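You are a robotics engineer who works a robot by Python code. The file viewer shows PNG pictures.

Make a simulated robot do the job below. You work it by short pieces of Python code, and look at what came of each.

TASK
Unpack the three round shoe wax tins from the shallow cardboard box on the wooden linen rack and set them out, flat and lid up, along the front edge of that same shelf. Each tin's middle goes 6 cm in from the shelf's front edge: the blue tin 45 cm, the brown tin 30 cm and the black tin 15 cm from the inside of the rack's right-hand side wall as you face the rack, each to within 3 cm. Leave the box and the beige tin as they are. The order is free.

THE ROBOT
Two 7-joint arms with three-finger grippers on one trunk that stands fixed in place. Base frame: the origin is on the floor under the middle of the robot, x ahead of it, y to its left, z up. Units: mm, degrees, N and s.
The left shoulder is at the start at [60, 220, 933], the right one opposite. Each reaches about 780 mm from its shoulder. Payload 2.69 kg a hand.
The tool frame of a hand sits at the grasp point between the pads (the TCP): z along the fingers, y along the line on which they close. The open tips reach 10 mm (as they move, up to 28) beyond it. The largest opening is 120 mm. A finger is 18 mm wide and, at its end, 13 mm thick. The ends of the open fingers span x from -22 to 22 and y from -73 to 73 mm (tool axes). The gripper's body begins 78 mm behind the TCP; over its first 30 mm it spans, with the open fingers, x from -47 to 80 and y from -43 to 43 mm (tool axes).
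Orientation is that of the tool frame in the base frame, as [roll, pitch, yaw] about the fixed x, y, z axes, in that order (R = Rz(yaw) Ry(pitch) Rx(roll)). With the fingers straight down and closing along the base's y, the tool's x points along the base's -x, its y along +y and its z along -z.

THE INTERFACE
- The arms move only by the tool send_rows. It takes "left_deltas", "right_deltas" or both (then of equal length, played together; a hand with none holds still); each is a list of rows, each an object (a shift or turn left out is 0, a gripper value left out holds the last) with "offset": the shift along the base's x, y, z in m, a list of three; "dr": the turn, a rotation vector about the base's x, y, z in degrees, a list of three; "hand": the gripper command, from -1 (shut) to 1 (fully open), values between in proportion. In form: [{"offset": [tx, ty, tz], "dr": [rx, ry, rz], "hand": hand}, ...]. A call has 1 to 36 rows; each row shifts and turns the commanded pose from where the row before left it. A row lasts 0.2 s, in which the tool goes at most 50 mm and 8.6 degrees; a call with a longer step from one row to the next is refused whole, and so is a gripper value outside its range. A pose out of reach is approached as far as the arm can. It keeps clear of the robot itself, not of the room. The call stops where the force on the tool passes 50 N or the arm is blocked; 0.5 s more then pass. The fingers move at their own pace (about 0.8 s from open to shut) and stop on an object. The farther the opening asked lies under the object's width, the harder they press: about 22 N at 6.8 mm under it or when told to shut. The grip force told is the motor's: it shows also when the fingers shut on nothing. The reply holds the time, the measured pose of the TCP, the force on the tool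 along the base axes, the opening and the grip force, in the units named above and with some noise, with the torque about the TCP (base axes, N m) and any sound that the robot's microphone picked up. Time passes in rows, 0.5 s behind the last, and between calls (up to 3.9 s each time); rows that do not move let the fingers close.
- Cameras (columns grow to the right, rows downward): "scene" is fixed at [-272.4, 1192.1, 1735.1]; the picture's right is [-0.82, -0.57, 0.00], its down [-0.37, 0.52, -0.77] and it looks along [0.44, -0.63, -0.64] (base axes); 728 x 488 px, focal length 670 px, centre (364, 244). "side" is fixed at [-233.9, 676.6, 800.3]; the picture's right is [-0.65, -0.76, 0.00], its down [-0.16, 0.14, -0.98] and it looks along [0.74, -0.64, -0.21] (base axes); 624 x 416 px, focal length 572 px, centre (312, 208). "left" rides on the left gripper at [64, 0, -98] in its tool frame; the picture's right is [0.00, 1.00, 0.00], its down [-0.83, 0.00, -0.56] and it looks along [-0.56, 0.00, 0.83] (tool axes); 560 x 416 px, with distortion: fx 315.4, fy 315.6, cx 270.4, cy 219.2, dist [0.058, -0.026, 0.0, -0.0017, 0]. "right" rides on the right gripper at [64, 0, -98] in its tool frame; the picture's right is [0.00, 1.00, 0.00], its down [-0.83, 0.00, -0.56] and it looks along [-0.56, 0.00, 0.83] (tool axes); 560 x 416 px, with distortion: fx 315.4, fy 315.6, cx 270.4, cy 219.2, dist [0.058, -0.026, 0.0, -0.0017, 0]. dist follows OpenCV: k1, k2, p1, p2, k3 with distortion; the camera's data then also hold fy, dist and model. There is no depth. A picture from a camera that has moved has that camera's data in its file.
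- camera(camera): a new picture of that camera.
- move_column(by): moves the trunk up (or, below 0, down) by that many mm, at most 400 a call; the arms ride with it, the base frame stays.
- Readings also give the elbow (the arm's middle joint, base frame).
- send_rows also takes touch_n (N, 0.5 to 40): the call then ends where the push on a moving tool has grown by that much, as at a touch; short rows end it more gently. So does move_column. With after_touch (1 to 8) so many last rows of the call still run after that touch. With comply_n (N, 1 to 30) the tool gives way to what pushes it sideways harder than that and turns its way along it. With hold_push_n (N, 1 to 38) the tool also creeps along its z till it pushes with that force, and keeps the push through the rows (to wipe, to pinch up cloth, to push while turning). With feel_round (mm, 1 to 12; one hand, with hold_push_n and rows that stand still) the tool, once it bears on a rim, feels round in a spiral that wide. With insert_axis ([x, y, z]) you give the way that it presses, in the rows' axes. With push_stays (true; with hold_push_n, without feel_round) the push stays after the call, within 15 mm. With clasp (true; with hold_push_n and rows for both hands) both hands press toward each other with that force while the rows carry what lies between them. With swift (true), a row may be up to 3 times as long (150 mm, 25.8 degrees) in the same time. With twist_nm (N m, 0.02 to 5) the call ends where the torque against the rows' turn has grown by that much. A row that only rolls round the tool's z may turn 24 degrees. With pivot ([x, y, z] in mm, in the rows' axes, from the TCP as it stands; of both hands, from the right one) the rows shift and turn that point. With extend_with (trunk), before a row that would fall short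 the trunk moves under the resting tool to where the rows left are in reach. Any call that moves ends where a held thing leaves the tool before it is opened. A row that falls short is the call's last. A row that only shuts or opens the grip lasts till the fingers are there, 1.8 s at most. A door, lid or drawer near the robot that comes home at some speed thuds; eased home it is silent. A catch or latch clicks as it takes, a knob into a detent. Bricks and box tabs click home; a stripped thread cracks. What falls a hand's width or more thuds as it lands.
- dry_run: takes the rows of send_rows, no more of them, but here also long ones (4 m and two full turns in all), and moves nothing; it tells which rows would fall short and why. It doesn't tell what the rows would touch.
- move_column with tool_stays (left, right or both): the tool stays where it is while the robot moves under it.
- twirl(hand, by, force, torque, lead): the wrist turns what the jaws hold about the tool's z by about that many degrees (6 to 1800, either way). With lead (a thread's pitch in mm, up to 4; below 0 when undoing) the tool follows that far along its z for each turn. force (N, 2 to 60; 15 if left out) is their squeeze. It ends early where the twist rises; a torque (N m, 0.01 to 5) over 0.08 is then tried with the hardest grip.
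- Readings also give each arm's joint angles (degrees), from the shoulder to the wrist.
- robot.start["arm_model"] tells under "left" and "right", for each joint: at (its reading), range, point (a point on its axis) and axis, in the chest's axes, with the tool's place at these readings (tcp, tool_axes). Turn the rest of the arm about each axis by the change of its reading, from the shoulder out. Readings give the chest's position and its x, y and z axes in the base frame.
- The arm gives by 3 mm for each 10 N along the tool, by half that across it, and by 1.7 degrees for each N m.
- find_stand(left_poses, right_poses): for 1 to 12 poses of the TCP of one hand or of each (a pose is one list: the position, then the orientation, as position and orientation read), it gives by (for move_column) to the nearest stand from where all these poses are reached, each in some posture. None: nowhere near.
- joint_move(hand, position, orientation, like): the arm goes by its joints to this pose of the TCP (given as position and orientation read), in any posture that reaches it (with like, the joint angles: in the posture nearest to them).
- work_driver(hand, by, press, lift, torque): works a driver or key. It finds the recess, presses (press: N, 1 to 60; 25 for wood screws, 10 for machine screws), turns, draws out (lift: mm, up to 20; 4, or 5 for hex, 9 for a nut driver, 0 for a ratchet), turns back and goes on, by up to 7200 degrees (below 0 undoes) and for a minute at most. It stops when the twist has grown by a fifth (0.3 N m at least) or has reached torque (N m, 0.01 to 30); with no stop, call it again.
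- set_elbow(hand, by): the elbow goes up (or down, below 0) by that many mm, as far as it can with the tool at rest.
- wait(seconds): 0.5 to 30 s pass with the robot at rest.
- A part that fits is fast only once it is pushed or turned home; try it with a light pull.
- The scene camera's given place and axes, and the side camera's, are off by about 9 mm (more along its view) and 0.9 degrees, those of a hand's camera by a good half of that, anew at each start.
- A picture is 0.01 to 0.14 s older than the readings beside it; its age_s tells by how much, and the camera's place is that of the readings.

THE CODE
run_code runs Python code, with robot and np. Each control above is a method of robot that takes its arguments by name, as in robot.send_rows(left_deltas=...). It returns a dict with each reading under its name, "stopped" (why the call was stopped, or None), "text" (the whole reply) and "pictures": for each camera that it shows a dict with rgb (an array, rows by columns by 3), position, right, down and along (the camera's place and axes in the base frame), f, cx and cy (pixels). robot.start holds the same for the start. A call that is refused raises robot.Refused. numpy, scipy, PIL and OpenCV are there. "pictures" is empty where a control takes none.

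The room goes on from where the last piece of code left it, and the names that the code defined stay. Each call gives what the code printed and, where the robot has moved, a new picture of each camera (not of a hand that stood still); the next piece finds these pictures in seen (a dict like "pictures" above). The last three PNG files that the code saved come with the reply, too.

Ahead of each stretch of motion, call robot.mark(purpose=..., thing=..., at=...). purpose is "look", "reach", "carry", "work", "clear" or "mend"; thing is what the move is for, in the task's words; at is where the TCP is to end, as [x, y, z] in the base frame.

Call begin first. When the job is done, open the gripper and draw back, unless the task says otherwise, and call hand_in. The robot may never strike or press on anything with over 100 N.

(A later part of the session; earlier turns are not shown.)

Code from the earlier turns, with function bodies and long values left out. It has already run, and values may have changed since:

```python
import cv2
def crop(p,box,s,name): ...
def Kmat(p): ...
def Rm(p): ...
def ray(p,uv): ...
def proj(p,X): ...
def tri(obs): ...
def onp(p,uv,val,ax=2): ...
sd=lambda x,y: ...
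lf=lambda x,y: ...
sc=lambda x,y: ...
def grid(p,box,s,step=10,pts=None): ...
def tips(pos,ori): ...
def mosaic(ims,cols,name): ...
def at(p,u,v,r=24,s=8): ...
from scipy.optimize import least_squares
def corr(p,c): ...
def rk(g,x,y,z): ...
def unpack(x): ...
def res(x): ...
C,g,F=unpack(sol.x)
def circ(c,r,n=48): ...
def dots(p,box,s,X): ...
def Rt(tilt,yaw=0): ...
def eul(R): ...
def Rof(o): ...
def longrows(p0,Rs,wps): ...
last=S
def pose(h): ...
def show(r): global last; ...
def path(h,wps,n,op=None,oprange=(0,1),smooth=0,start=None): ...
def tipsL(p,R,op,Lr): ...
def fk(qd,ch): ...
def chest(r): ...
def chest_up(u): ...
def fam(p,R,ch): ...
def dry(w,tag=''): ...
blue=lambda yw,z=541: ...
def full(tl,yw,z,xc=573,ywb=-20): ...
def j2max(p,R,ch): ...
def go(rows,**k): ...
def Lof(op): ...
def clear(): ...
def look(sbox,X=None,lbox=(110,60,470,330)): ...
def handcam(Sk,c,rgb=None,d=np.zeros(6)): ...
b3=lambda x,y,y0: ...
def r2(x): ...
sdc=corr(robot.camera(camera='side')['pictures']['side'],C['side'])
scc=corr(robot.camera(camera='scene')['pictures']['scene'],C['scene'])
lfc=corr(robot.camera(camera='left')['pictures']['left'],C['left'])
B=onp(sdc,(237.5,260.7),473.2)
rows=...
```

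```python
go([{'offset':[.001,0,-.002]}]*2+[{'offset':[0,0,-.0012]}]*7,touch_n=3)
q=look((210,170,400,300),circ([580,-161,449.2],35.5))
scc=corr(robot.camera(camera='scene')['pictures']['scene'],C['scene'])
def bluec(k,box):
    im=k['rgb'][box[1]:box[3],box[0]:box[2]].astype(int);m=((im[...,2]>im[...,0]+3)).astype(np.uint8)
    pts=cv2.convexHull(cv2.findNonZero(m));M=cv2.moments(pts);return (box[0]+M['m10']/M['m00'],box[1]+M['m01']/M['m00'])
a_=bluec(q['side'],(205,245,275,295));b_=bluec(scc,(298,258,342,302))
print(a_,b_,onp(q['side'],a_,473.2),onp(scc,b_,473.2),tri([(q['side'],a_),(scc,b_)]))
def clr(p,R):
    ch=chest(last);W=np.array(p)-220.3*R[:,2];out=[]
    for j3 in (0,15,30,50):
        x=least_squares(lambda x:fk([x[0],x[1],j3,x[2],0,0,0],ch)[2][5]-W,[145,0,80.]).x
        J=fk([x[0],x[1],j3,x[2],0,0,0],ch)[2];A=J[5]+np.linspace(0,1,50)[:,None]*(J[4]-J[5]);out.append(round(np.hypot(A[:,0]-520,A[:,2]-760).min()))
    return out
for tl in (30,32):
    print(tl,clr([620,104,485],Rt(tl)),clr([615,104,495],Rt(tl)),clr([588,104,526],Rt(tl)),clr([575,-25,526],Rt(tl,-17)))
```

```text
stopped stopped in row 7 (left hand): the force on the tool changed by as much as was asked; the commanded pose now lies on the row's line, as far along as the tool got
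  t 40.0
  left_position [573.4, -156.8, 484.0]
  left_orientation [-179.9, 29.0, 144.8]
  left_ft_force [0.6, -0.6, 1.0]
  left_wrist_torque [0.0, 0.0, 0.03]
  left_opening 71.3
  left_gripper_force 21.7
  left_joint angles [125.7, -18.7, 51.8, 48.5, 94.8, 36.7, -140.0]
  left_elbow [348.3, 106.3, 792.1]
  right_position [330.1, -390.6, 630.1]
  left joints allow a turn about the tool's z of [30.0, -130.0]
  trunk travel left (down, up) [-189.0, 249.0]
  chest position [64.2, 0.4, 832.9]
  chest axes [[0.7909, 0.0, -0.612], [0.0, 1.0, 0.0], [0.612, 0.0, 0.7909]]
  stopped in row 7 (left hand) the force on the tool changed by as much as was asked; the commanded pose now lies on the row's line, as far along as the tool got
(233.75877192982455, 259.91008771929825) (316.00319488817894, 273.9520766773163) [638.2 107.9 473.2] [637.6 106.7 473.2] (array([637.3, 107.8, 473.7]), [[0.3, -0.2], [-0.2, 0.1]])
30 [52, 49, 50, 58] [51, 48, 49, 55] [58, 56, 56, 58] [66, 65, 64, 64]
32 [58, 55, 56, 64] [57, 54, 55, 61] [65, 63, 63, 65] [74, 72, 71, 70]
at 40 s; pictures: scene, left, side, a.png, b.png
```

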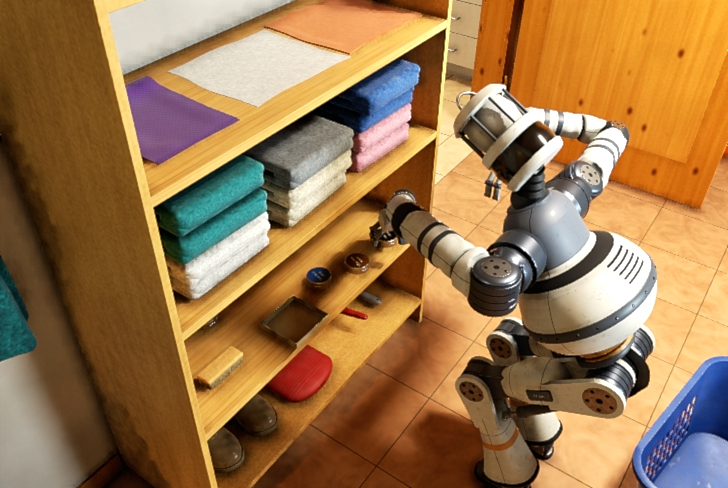

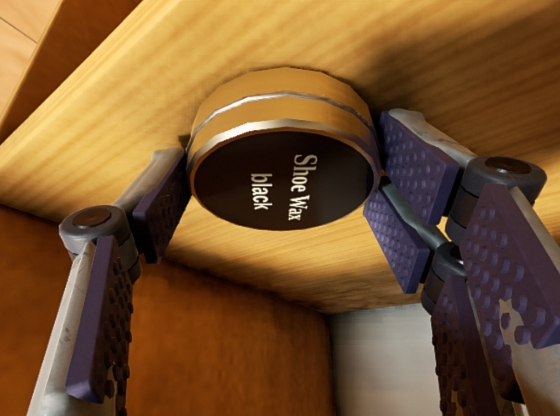

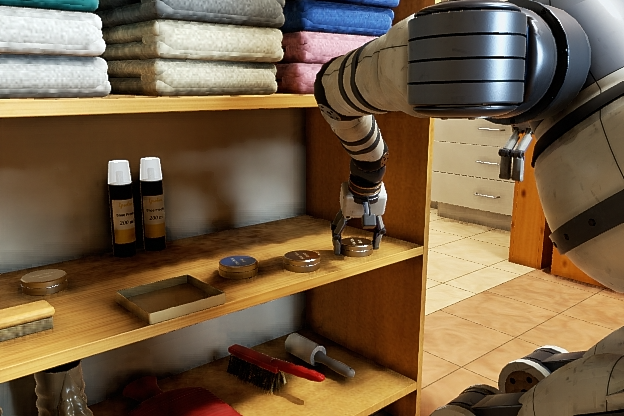

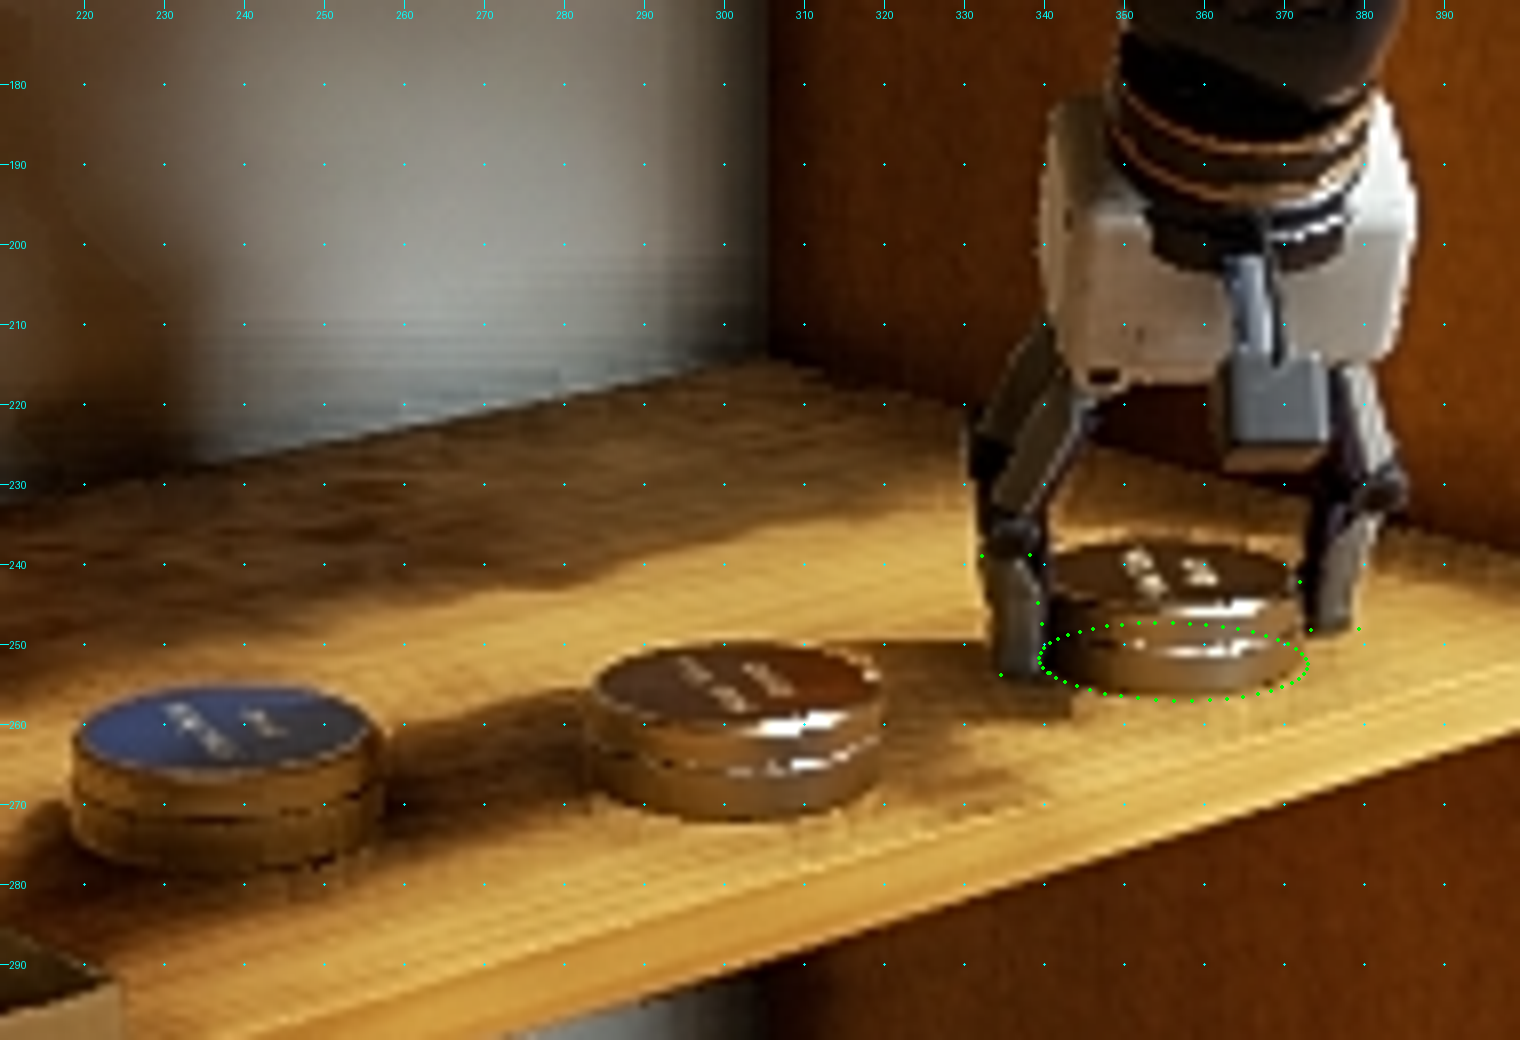

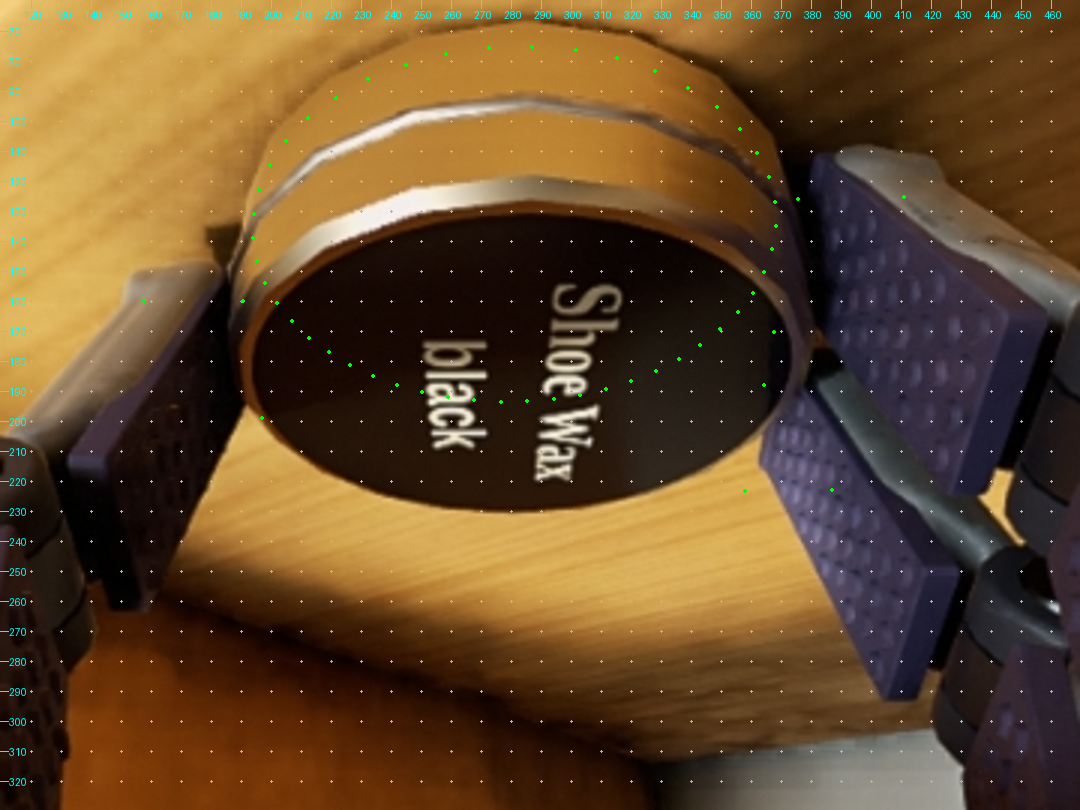

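```python
wb=[([563,-149,525],Rt(30,-33)),([586,104,525],Rt(33)),([618,104,486],Rt(33))]
t=dry(wb+[([610,108,496],Rt(33)),([569,139,495],Rt(33)),([569,139,480],Rt(33)),([540,139,530],Rt(33)),([450,170,550],Rt(33))])
robot.mark(purpose='clear',thing='black tin',at=[573,-157,484])
if 'every row' in t and go([{'hand':92/60-1}]):
    robot.mark(purpose='mend',thing='blue tin',at=[618,104,486])
    rows=path('left',wb,16,smooth=6);print(path.X.round(0).tolist())
    go(rows);clear()
    q=look((190,170,390,300),np.r_[circ([629,104,473.2],35.5),circ([580,-11,473.2],35.5),circ([580,-161,473.2],35.5)])
```

```text
every row is in reach
stopped None
  t 40.7
  left_position [572.8, -154.6, 483.5]
  left_orientation [-179.9, 29.0, 144.8]
  left_ft_force [-0.5, -0.4, 0.8]
  left_mean force [0.54, -0.18, 0.23]
  left_wrist_torque [0.02, 0.01, -0.04]
  left_opening 91.5
  left_gripper_force 0.0
  left_joint angles [125.8, -18.4, 51.7, 48.9, 94.7, 36.5, -139.9]
  left_elbow [344.9, 106.1, 797.0]
  right_position [330.1, -390.6, 630.2]
  left joints allow a turn about the tool's z of [30.0, -130.0]
  trunk travel left (down, up) [-189.0, 249.0]
  chest position [64.3, 0.4, 832.9]
  chest axes [[0.7909, 0.0, -0.6119], [0.0, 1.0, 0.0], [0.6119, 0.0, 0.7909]]
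[[573.0, -155.0, 483.0], [572.0, -154.0, 487.0], [570.0, -153.0, 496.0], [566.0, -151.0, 512.0], [564.0, -141.0, 525.0], [566.0, -115.0, 525.0], [569.0, -85.0, 525.0], [572.0, -53.0, 525.0], [575.0, -19.0, 525.0], [578.0, 15.0, 525.0], [581.0, 47.0, 525.0], [584.0, 77.0, 525.0], [587.0, 101.0, 523.0], [599.0, 104.0, 509.0], [610.0, 104.0, 496.0], [616.0, 104.0, 489.0], [618.0, 104.0, 486.0]]
stopped None
  t 44.4
  left_position [617.9, 103.1, 485.9]
  left_orientation [179.9, 32.8, 179.9]
  left_ft_force [0.0, -0.4, -0.6]
  left_wrist_torque [0.0, -0.03, 0.03]
  left_opening 91.5
  left_gripper_force 0.2
  left_joint angles [140.8, 7.4, 34.3, 82.4, 65.4, 33.0, -81.0]
  left_elbow [368.0, 241.0, 864.3]
  right_position [330.1, -390.6, 630.2]
  left joints allow a turn about the tool's z of [170.0, -320.0]
  trunk travel left (down, up) [-189.0, 249.0]
  chest position [64.2, 0.4, 832.9]
  chest axes [[0.7909, 0.0, -0.6119], [0.0, 1.0, 0.0], [0.6119, 0.0, 0.7909]]
forearm axis to upper edge 60.0
at 44 s; pictures: scene, left, side, a.png, b.png
```

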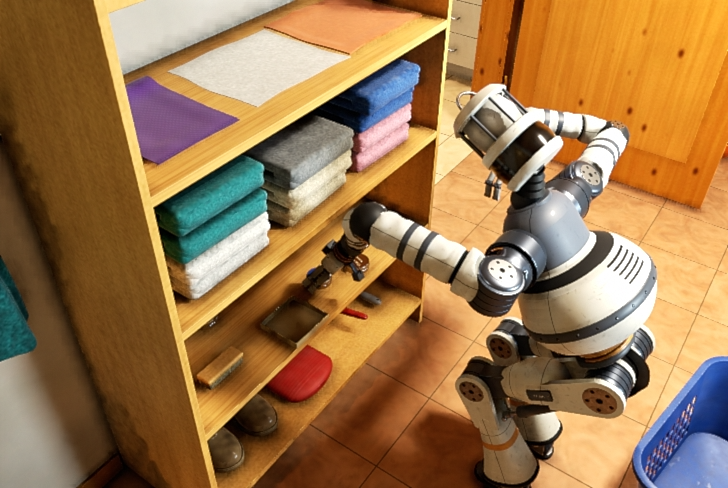

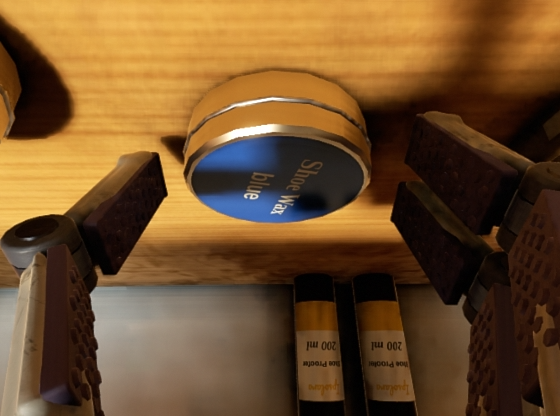

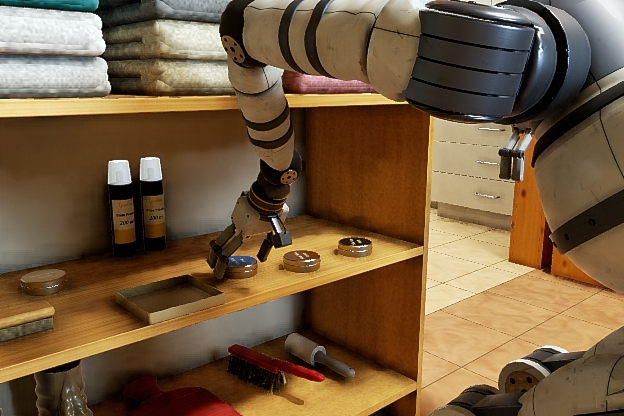

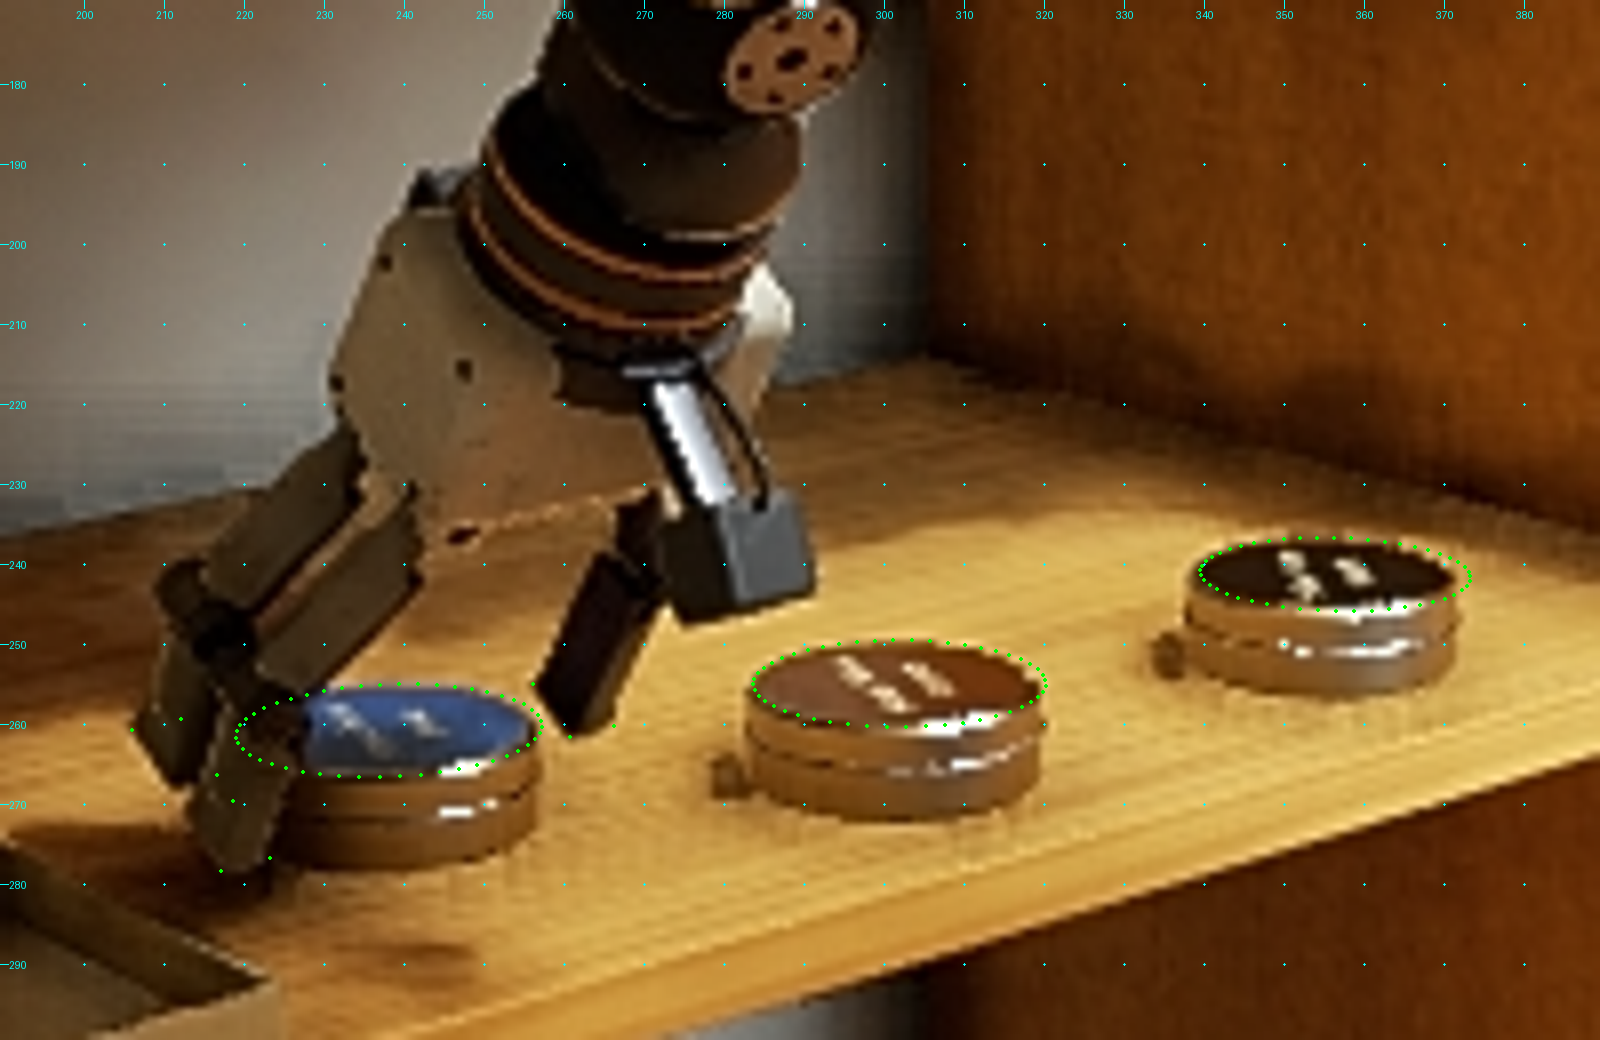

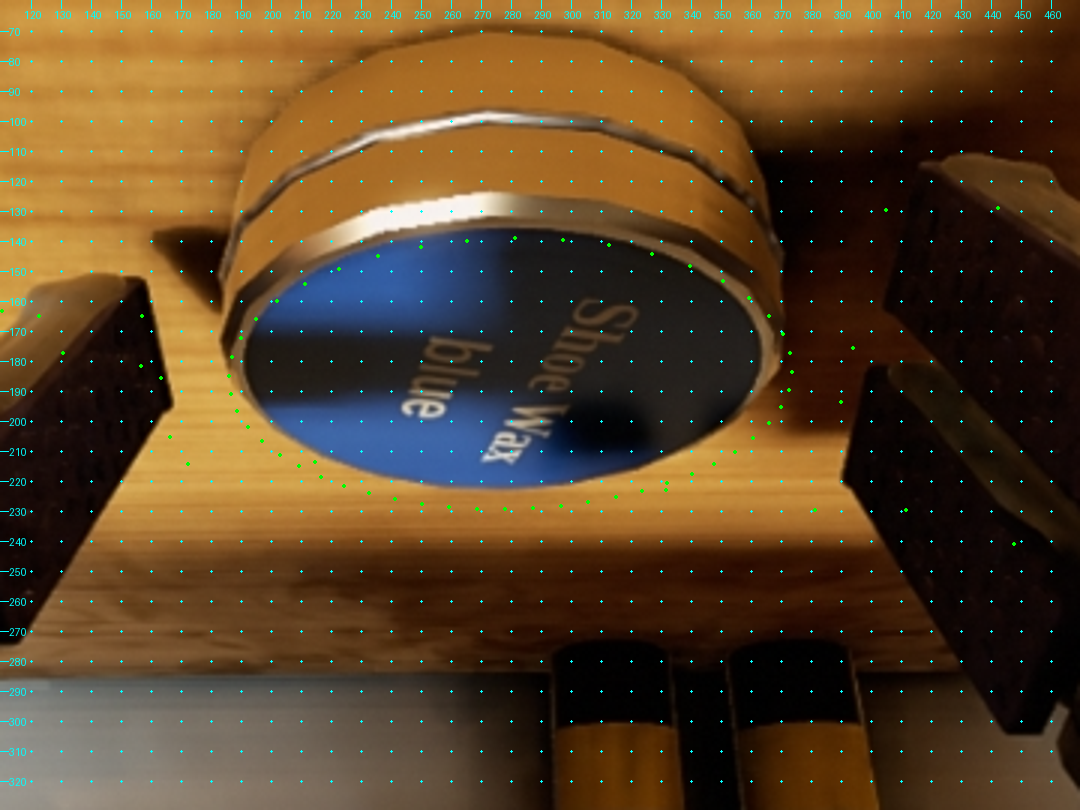

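```python
go([{'offset':[0,-.0024,-.0006],'hand':80/60-1},{'hand':58/60-1},{}])
if 69<last['left_opening']<74 and last['left_gripper_force']>15:
    robot.mark(purpose='mend',thing='blue tin',at=[569,138,485])
    rows=path('left',[([612,104,497],Rt(33)),([571,137,497],Rt(33)),([569,138,491],Rt(33))],8,smooth=4,start=(np.array([618,101.5,485.3]),pose('left')[1]))
    if go(rows): go([{'offset':[0,0,-.002]}]*2+[{'offset':[0,0,-.0012]}]*7,touch_n=3)
q=look((100,170,390,330),np.r_[circ([580,139,473.2],35.5),circ([580,-11,473.2],35.5),circ([580,-161,473.2],35.5)])
```

```text
stopped None
  t 45.5
  left_position [618.6, 101.0, 484.7]
  left_orientation [179.9, 32.8, 179.8]
  left_ft_force [0.2, 0.0, 1.4]
  left_mean force [-0.07, -0.5, 0.53]
  left_wrist_torque [0.03, -0.04, 0.01]
  left_opening 69.6
  left_gripper_force 22.0
  left_joint angles [140.5, 6.9, 34.4, 81.9, 65.6, 33.1, -81.1]
  left_elbow [367.0, 240.1, 860.7]
  right_position [330.1, -390.6, 630.2]
  left joints allow a turn about the tool's z of [160.0, -320.0]
  trunk travel left (down, up) [-189.0, 249.0]
  chest position [64.2, 0.4, 832.9]
  chest axes [[0.7909, 0.0, -0.6119], [0.0, 1.0, 0.0], [0.6119, 0.0, 0.7909]]
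stopped None
  t 47.5
  left_position [570.3, 136.9, 491.4]
  left_orientation [179.9, 32.9, -179.6]
  left_ft_force [-0.4, 0.5, 0.4]
  left_wrist_torque [0.02, 0.02, -0.01]
  left_opening 69.6
  left_gripper_force 21.7
  left_joint angles [145.1, 15.5, 33.5, 99.0, 50.8, 37.9, -68.1]
  left_elbow [358.5, 282.4, 883.1]
  right_position [330.1, -390.6, 630.2]
  left joints allow a turn about the tool's z of [190.0, -310.0]
  trunk travel left (down, up) [-189.0, 249.0]
  chest position [64.3, 0.4, 832.9]
  chest axes [[0.7909, 0.0, -0.612], [0.0, 1.0, 0.0], [0.612, 0.0, 0.7909]]
stopped stopped in row 6 (left hand): the force on the tool changed by as much as was asked; the commanded pose now lies on the row's line, as far along as the tool got
  t 49.3
  left_position [570.2, 137.3, 483.8]
  left_orientation [179.9, 32.9, -179.6]
  left_ft_force [0.1, 0.0, 0.3]
  left_wrist_torque [0.02, -0.02, -0.04]
  left_opening 69.6
  left_gripper_force 21.8
  left_joint angles [144.0, 15.3, 33.4, 98.4, 49.9, 37.9, -67.5]
  left_elbow [358.9, 281.7, 878.9]
  right_position [330.1, -390.6, 630.1]
  left joints allow a turn about the tool's z of [180.0, -310.0]
  trunk travel left (down, up) [-189.0, 249.0]
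  chest position [64.2, 0.4, 832.9]
  chest axes [[0.7909, 0.0, -0.6119], [0.0, 1.0, 0.0], [0.6119, 0.0, 0.7909]]
  stopped in row 6 (left hand) the force on the tool changed by as much as was asked; the commanded pose now lies on the row's line, as far along as the tool got
at 49 s; pictures: scene, left, side, b.png
```

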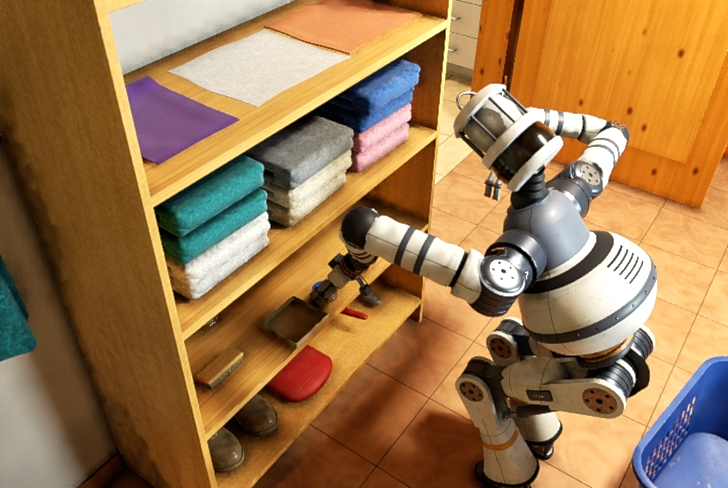

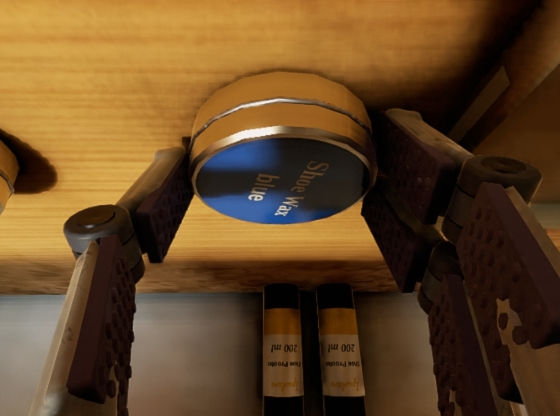

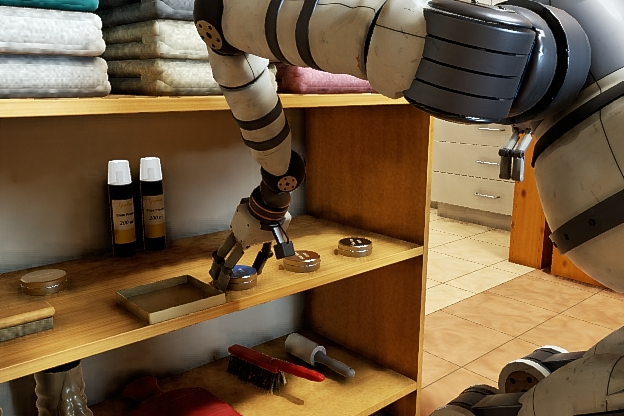

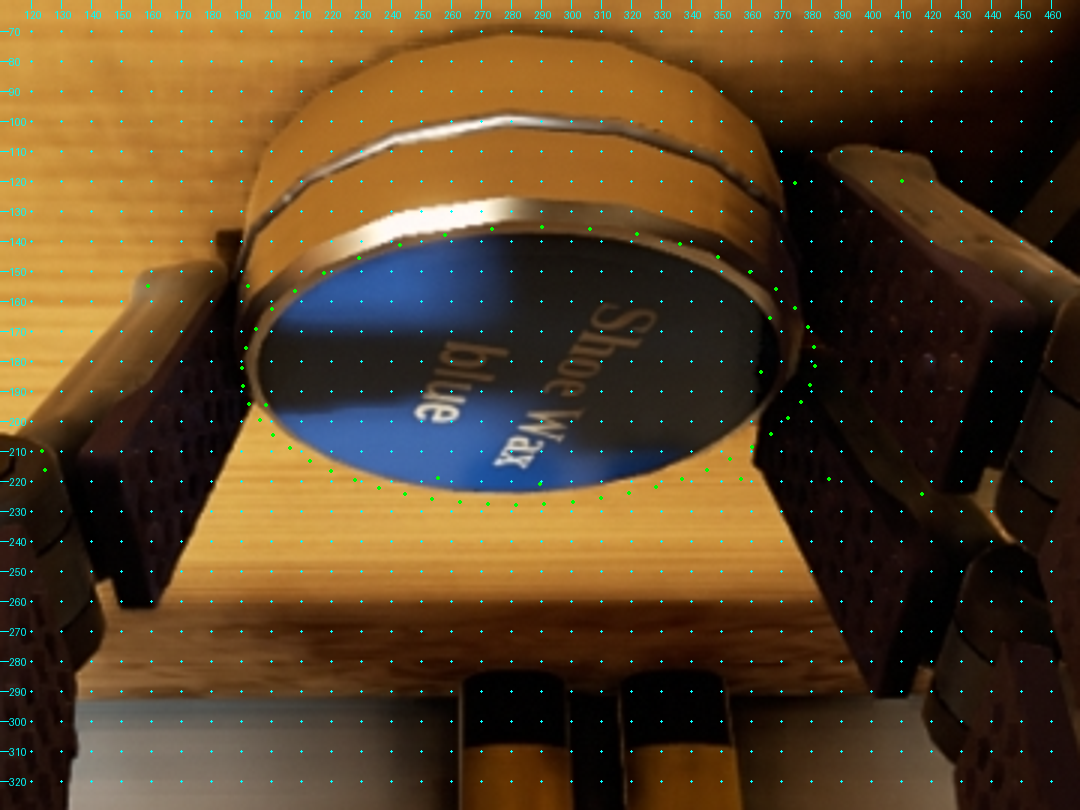

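```python
robot.mark(purpose='clear',thing='blue tin',at=[450,160,580])
wb=[([548,137.5,528],Rt(33)),([450,160,580],Rt(24))]
if 'every row' in dry(wb) and go([{'hand':84/60-1}]):
    go(path('left',wb,10,op=120,oprange=(.55,1),smooth=10))
sdc=corr(robot.camera(camera='side')['pictures']['side'],C['side']);scc=corr(robot.camera(camera='scene')['pictures']['scene'],C['scene']);lfc=corr(robot.camera(camera='left')['pictures']['left'],C['left'])
TG=[rk(g,g['xf']+60,g['yr']+d,g['z1']+24) for d in (450,300,150)];print(np.round(TG,1))
X=np.r_[np.concatenate([circ(t,35.5) for t in TG]),circ(F['beige'],35.5),[F['bfl'],F['bfr'],F['bbl']]]
dots(sdc,(190,200,440,310),6,X).save('a.png');dots(lfc,(0,0,560,416),2,X[np.r_[0:96,144:195]]).save('b.png');dots(scc,(250,200,440,360),6,X[np.r_[0:144,192:195]]).save('c.png')
```

```text
every row is in reach
stopped None
  t 50.0
  left_position [570.1, 137.3, 483.8]
  left_orientation [179.9, 32.9, -179.7]
  left_ft_force [-1.2, 0.6, -0.2]
  left_mean force [0.16, -0.43, 0.05]
  left_wrist_torque [-0.01, -0.02, -0.01]
  left_opening 84.1
  left_gripper_force 0.0
  left_joint angles [144.0, 15.3, 33.4, 98.4, 49.9, 37.9, -67.5]
  left_elbow [358.9, 281.7, 878.9]
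  right_position [330.1, -390.6, 630.2]
  left joints allow a turn about the tool's z of [180.0, -310.0]
  trunk travel left (down, up) [-189.0, 249.0]
  chest position [64.3, 0.4, 832.9]
  chest axes [[0.7909, 0.0, -0.6119], [0.0, 1.0, 0.0], [0.6119, 0.0, 0.7909]]
stopped None
  t 52.4
  left_position [451.0, 158.8, 581.7]
  left_orientation [-179.5, 24.2, 179.9]
  left_ft_force [0.7, 0.2, -0.1]
  left_wrist_torque [-0.02, 0.01, 0.0]
  left_opening 119.8
  left_gripper_force 0.0
  left_joint angles [163.1, 32.9, 39.8, 129.8, 66.0, 50.3, -78.8]
  left_elbow [298.4, 361.7, 953.1]
  right_position [329.6, -390.3, 630.6]
  left joints allow a turn about the tool's z of [100.0, -270.0]
  trunk travel left (down, up) [-189.0, 249.0]
  chest position [64.2, 0.4, 833.0]
  chest axes [[0.791, 0.0, -0.6118], [0.0, 1.0, 0.0], [0.6118, 0.0, 0.791]]
[[ 580.   139.1  473.2]
 [ 580.5  -10.9  473.2]
 [ 581.  -160.9  473.2]]
at 52 s; pictures: scene, left, side, a.png, b.png, c.png
```

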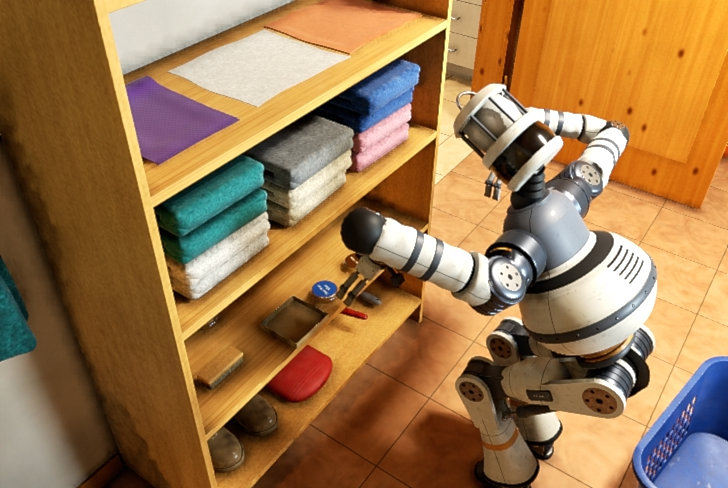

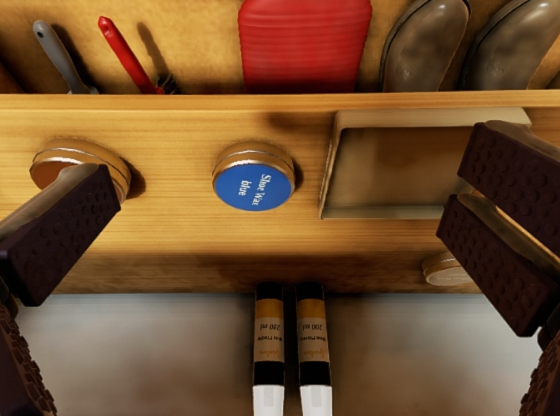

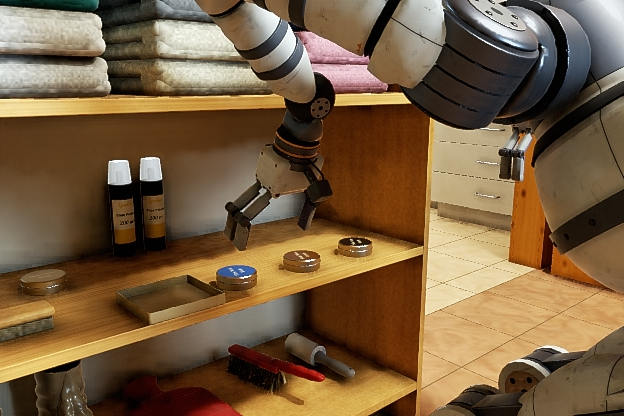

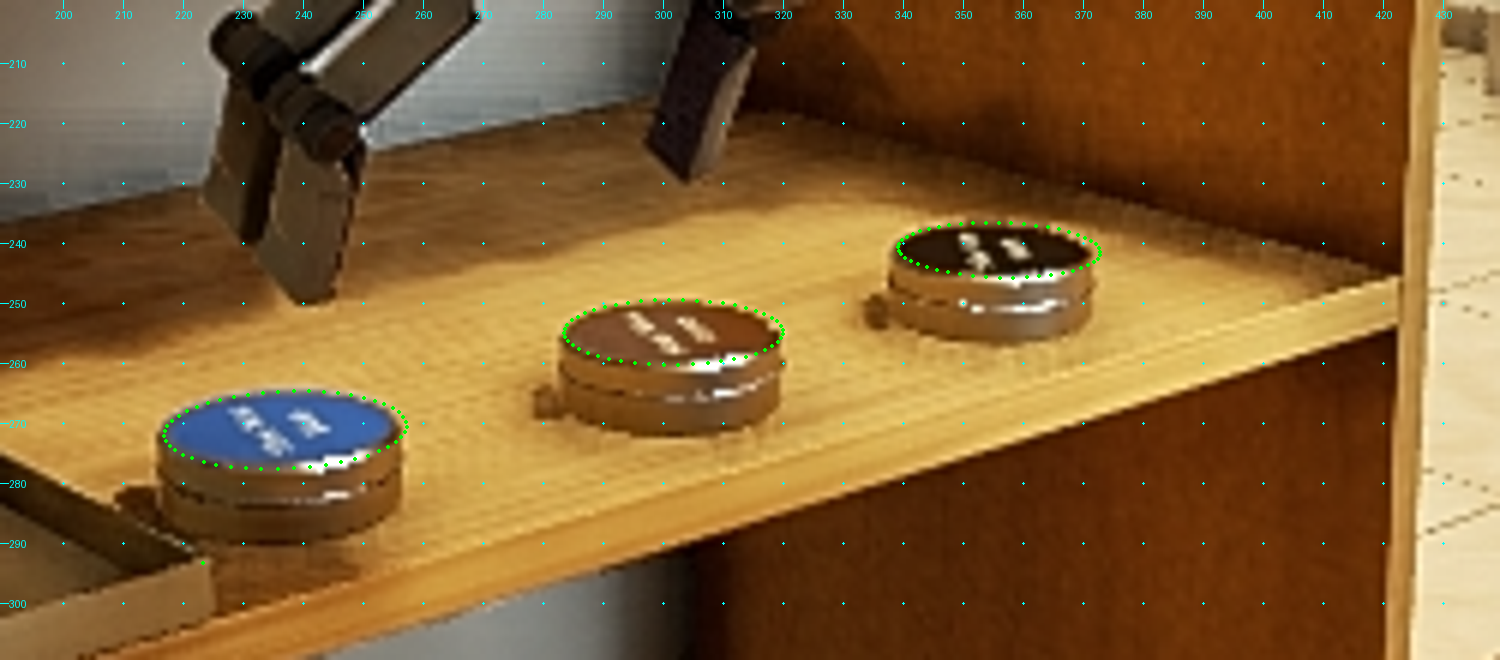

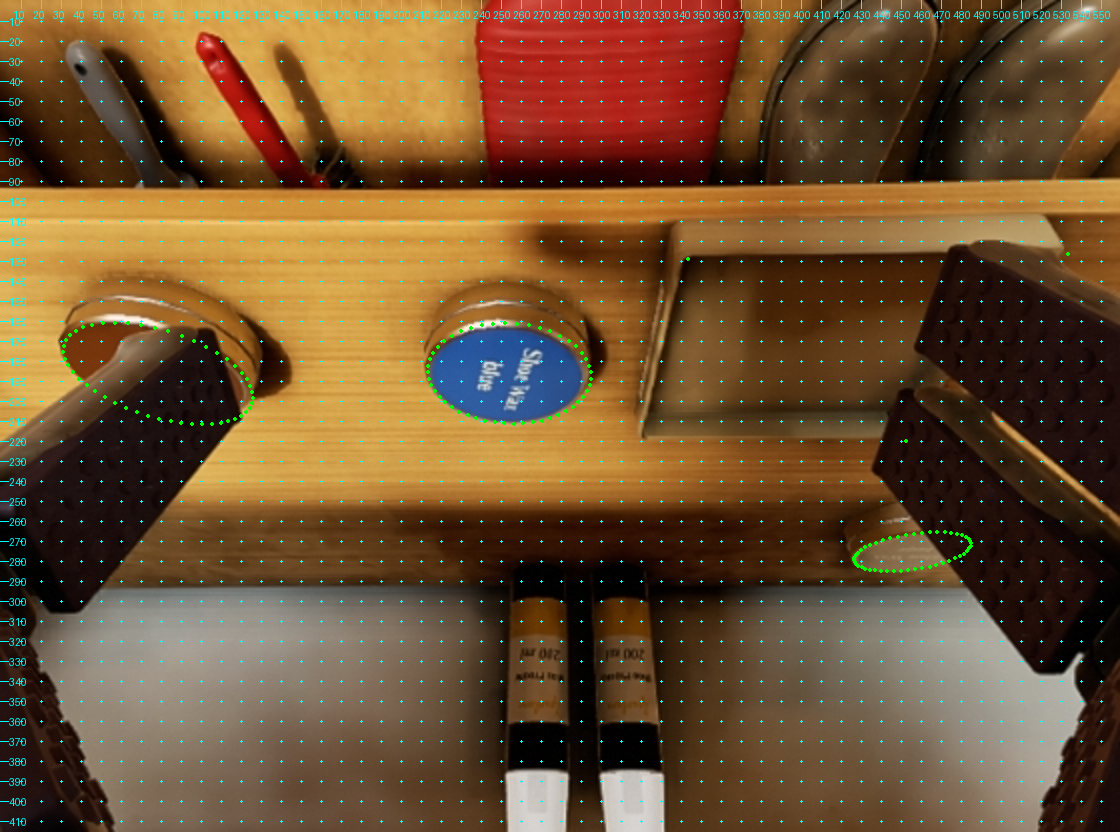

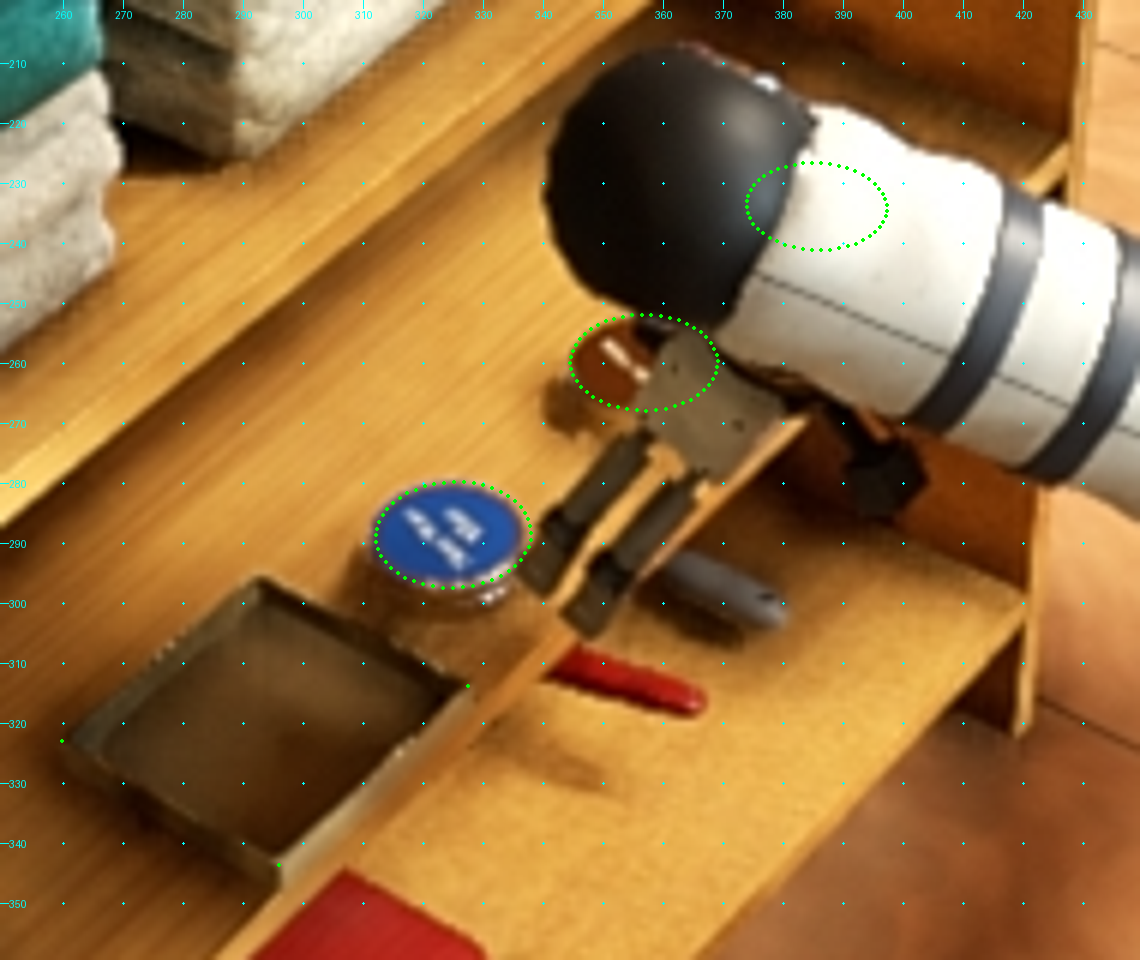

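Request:
hand_in()

```text
Handed in.
```

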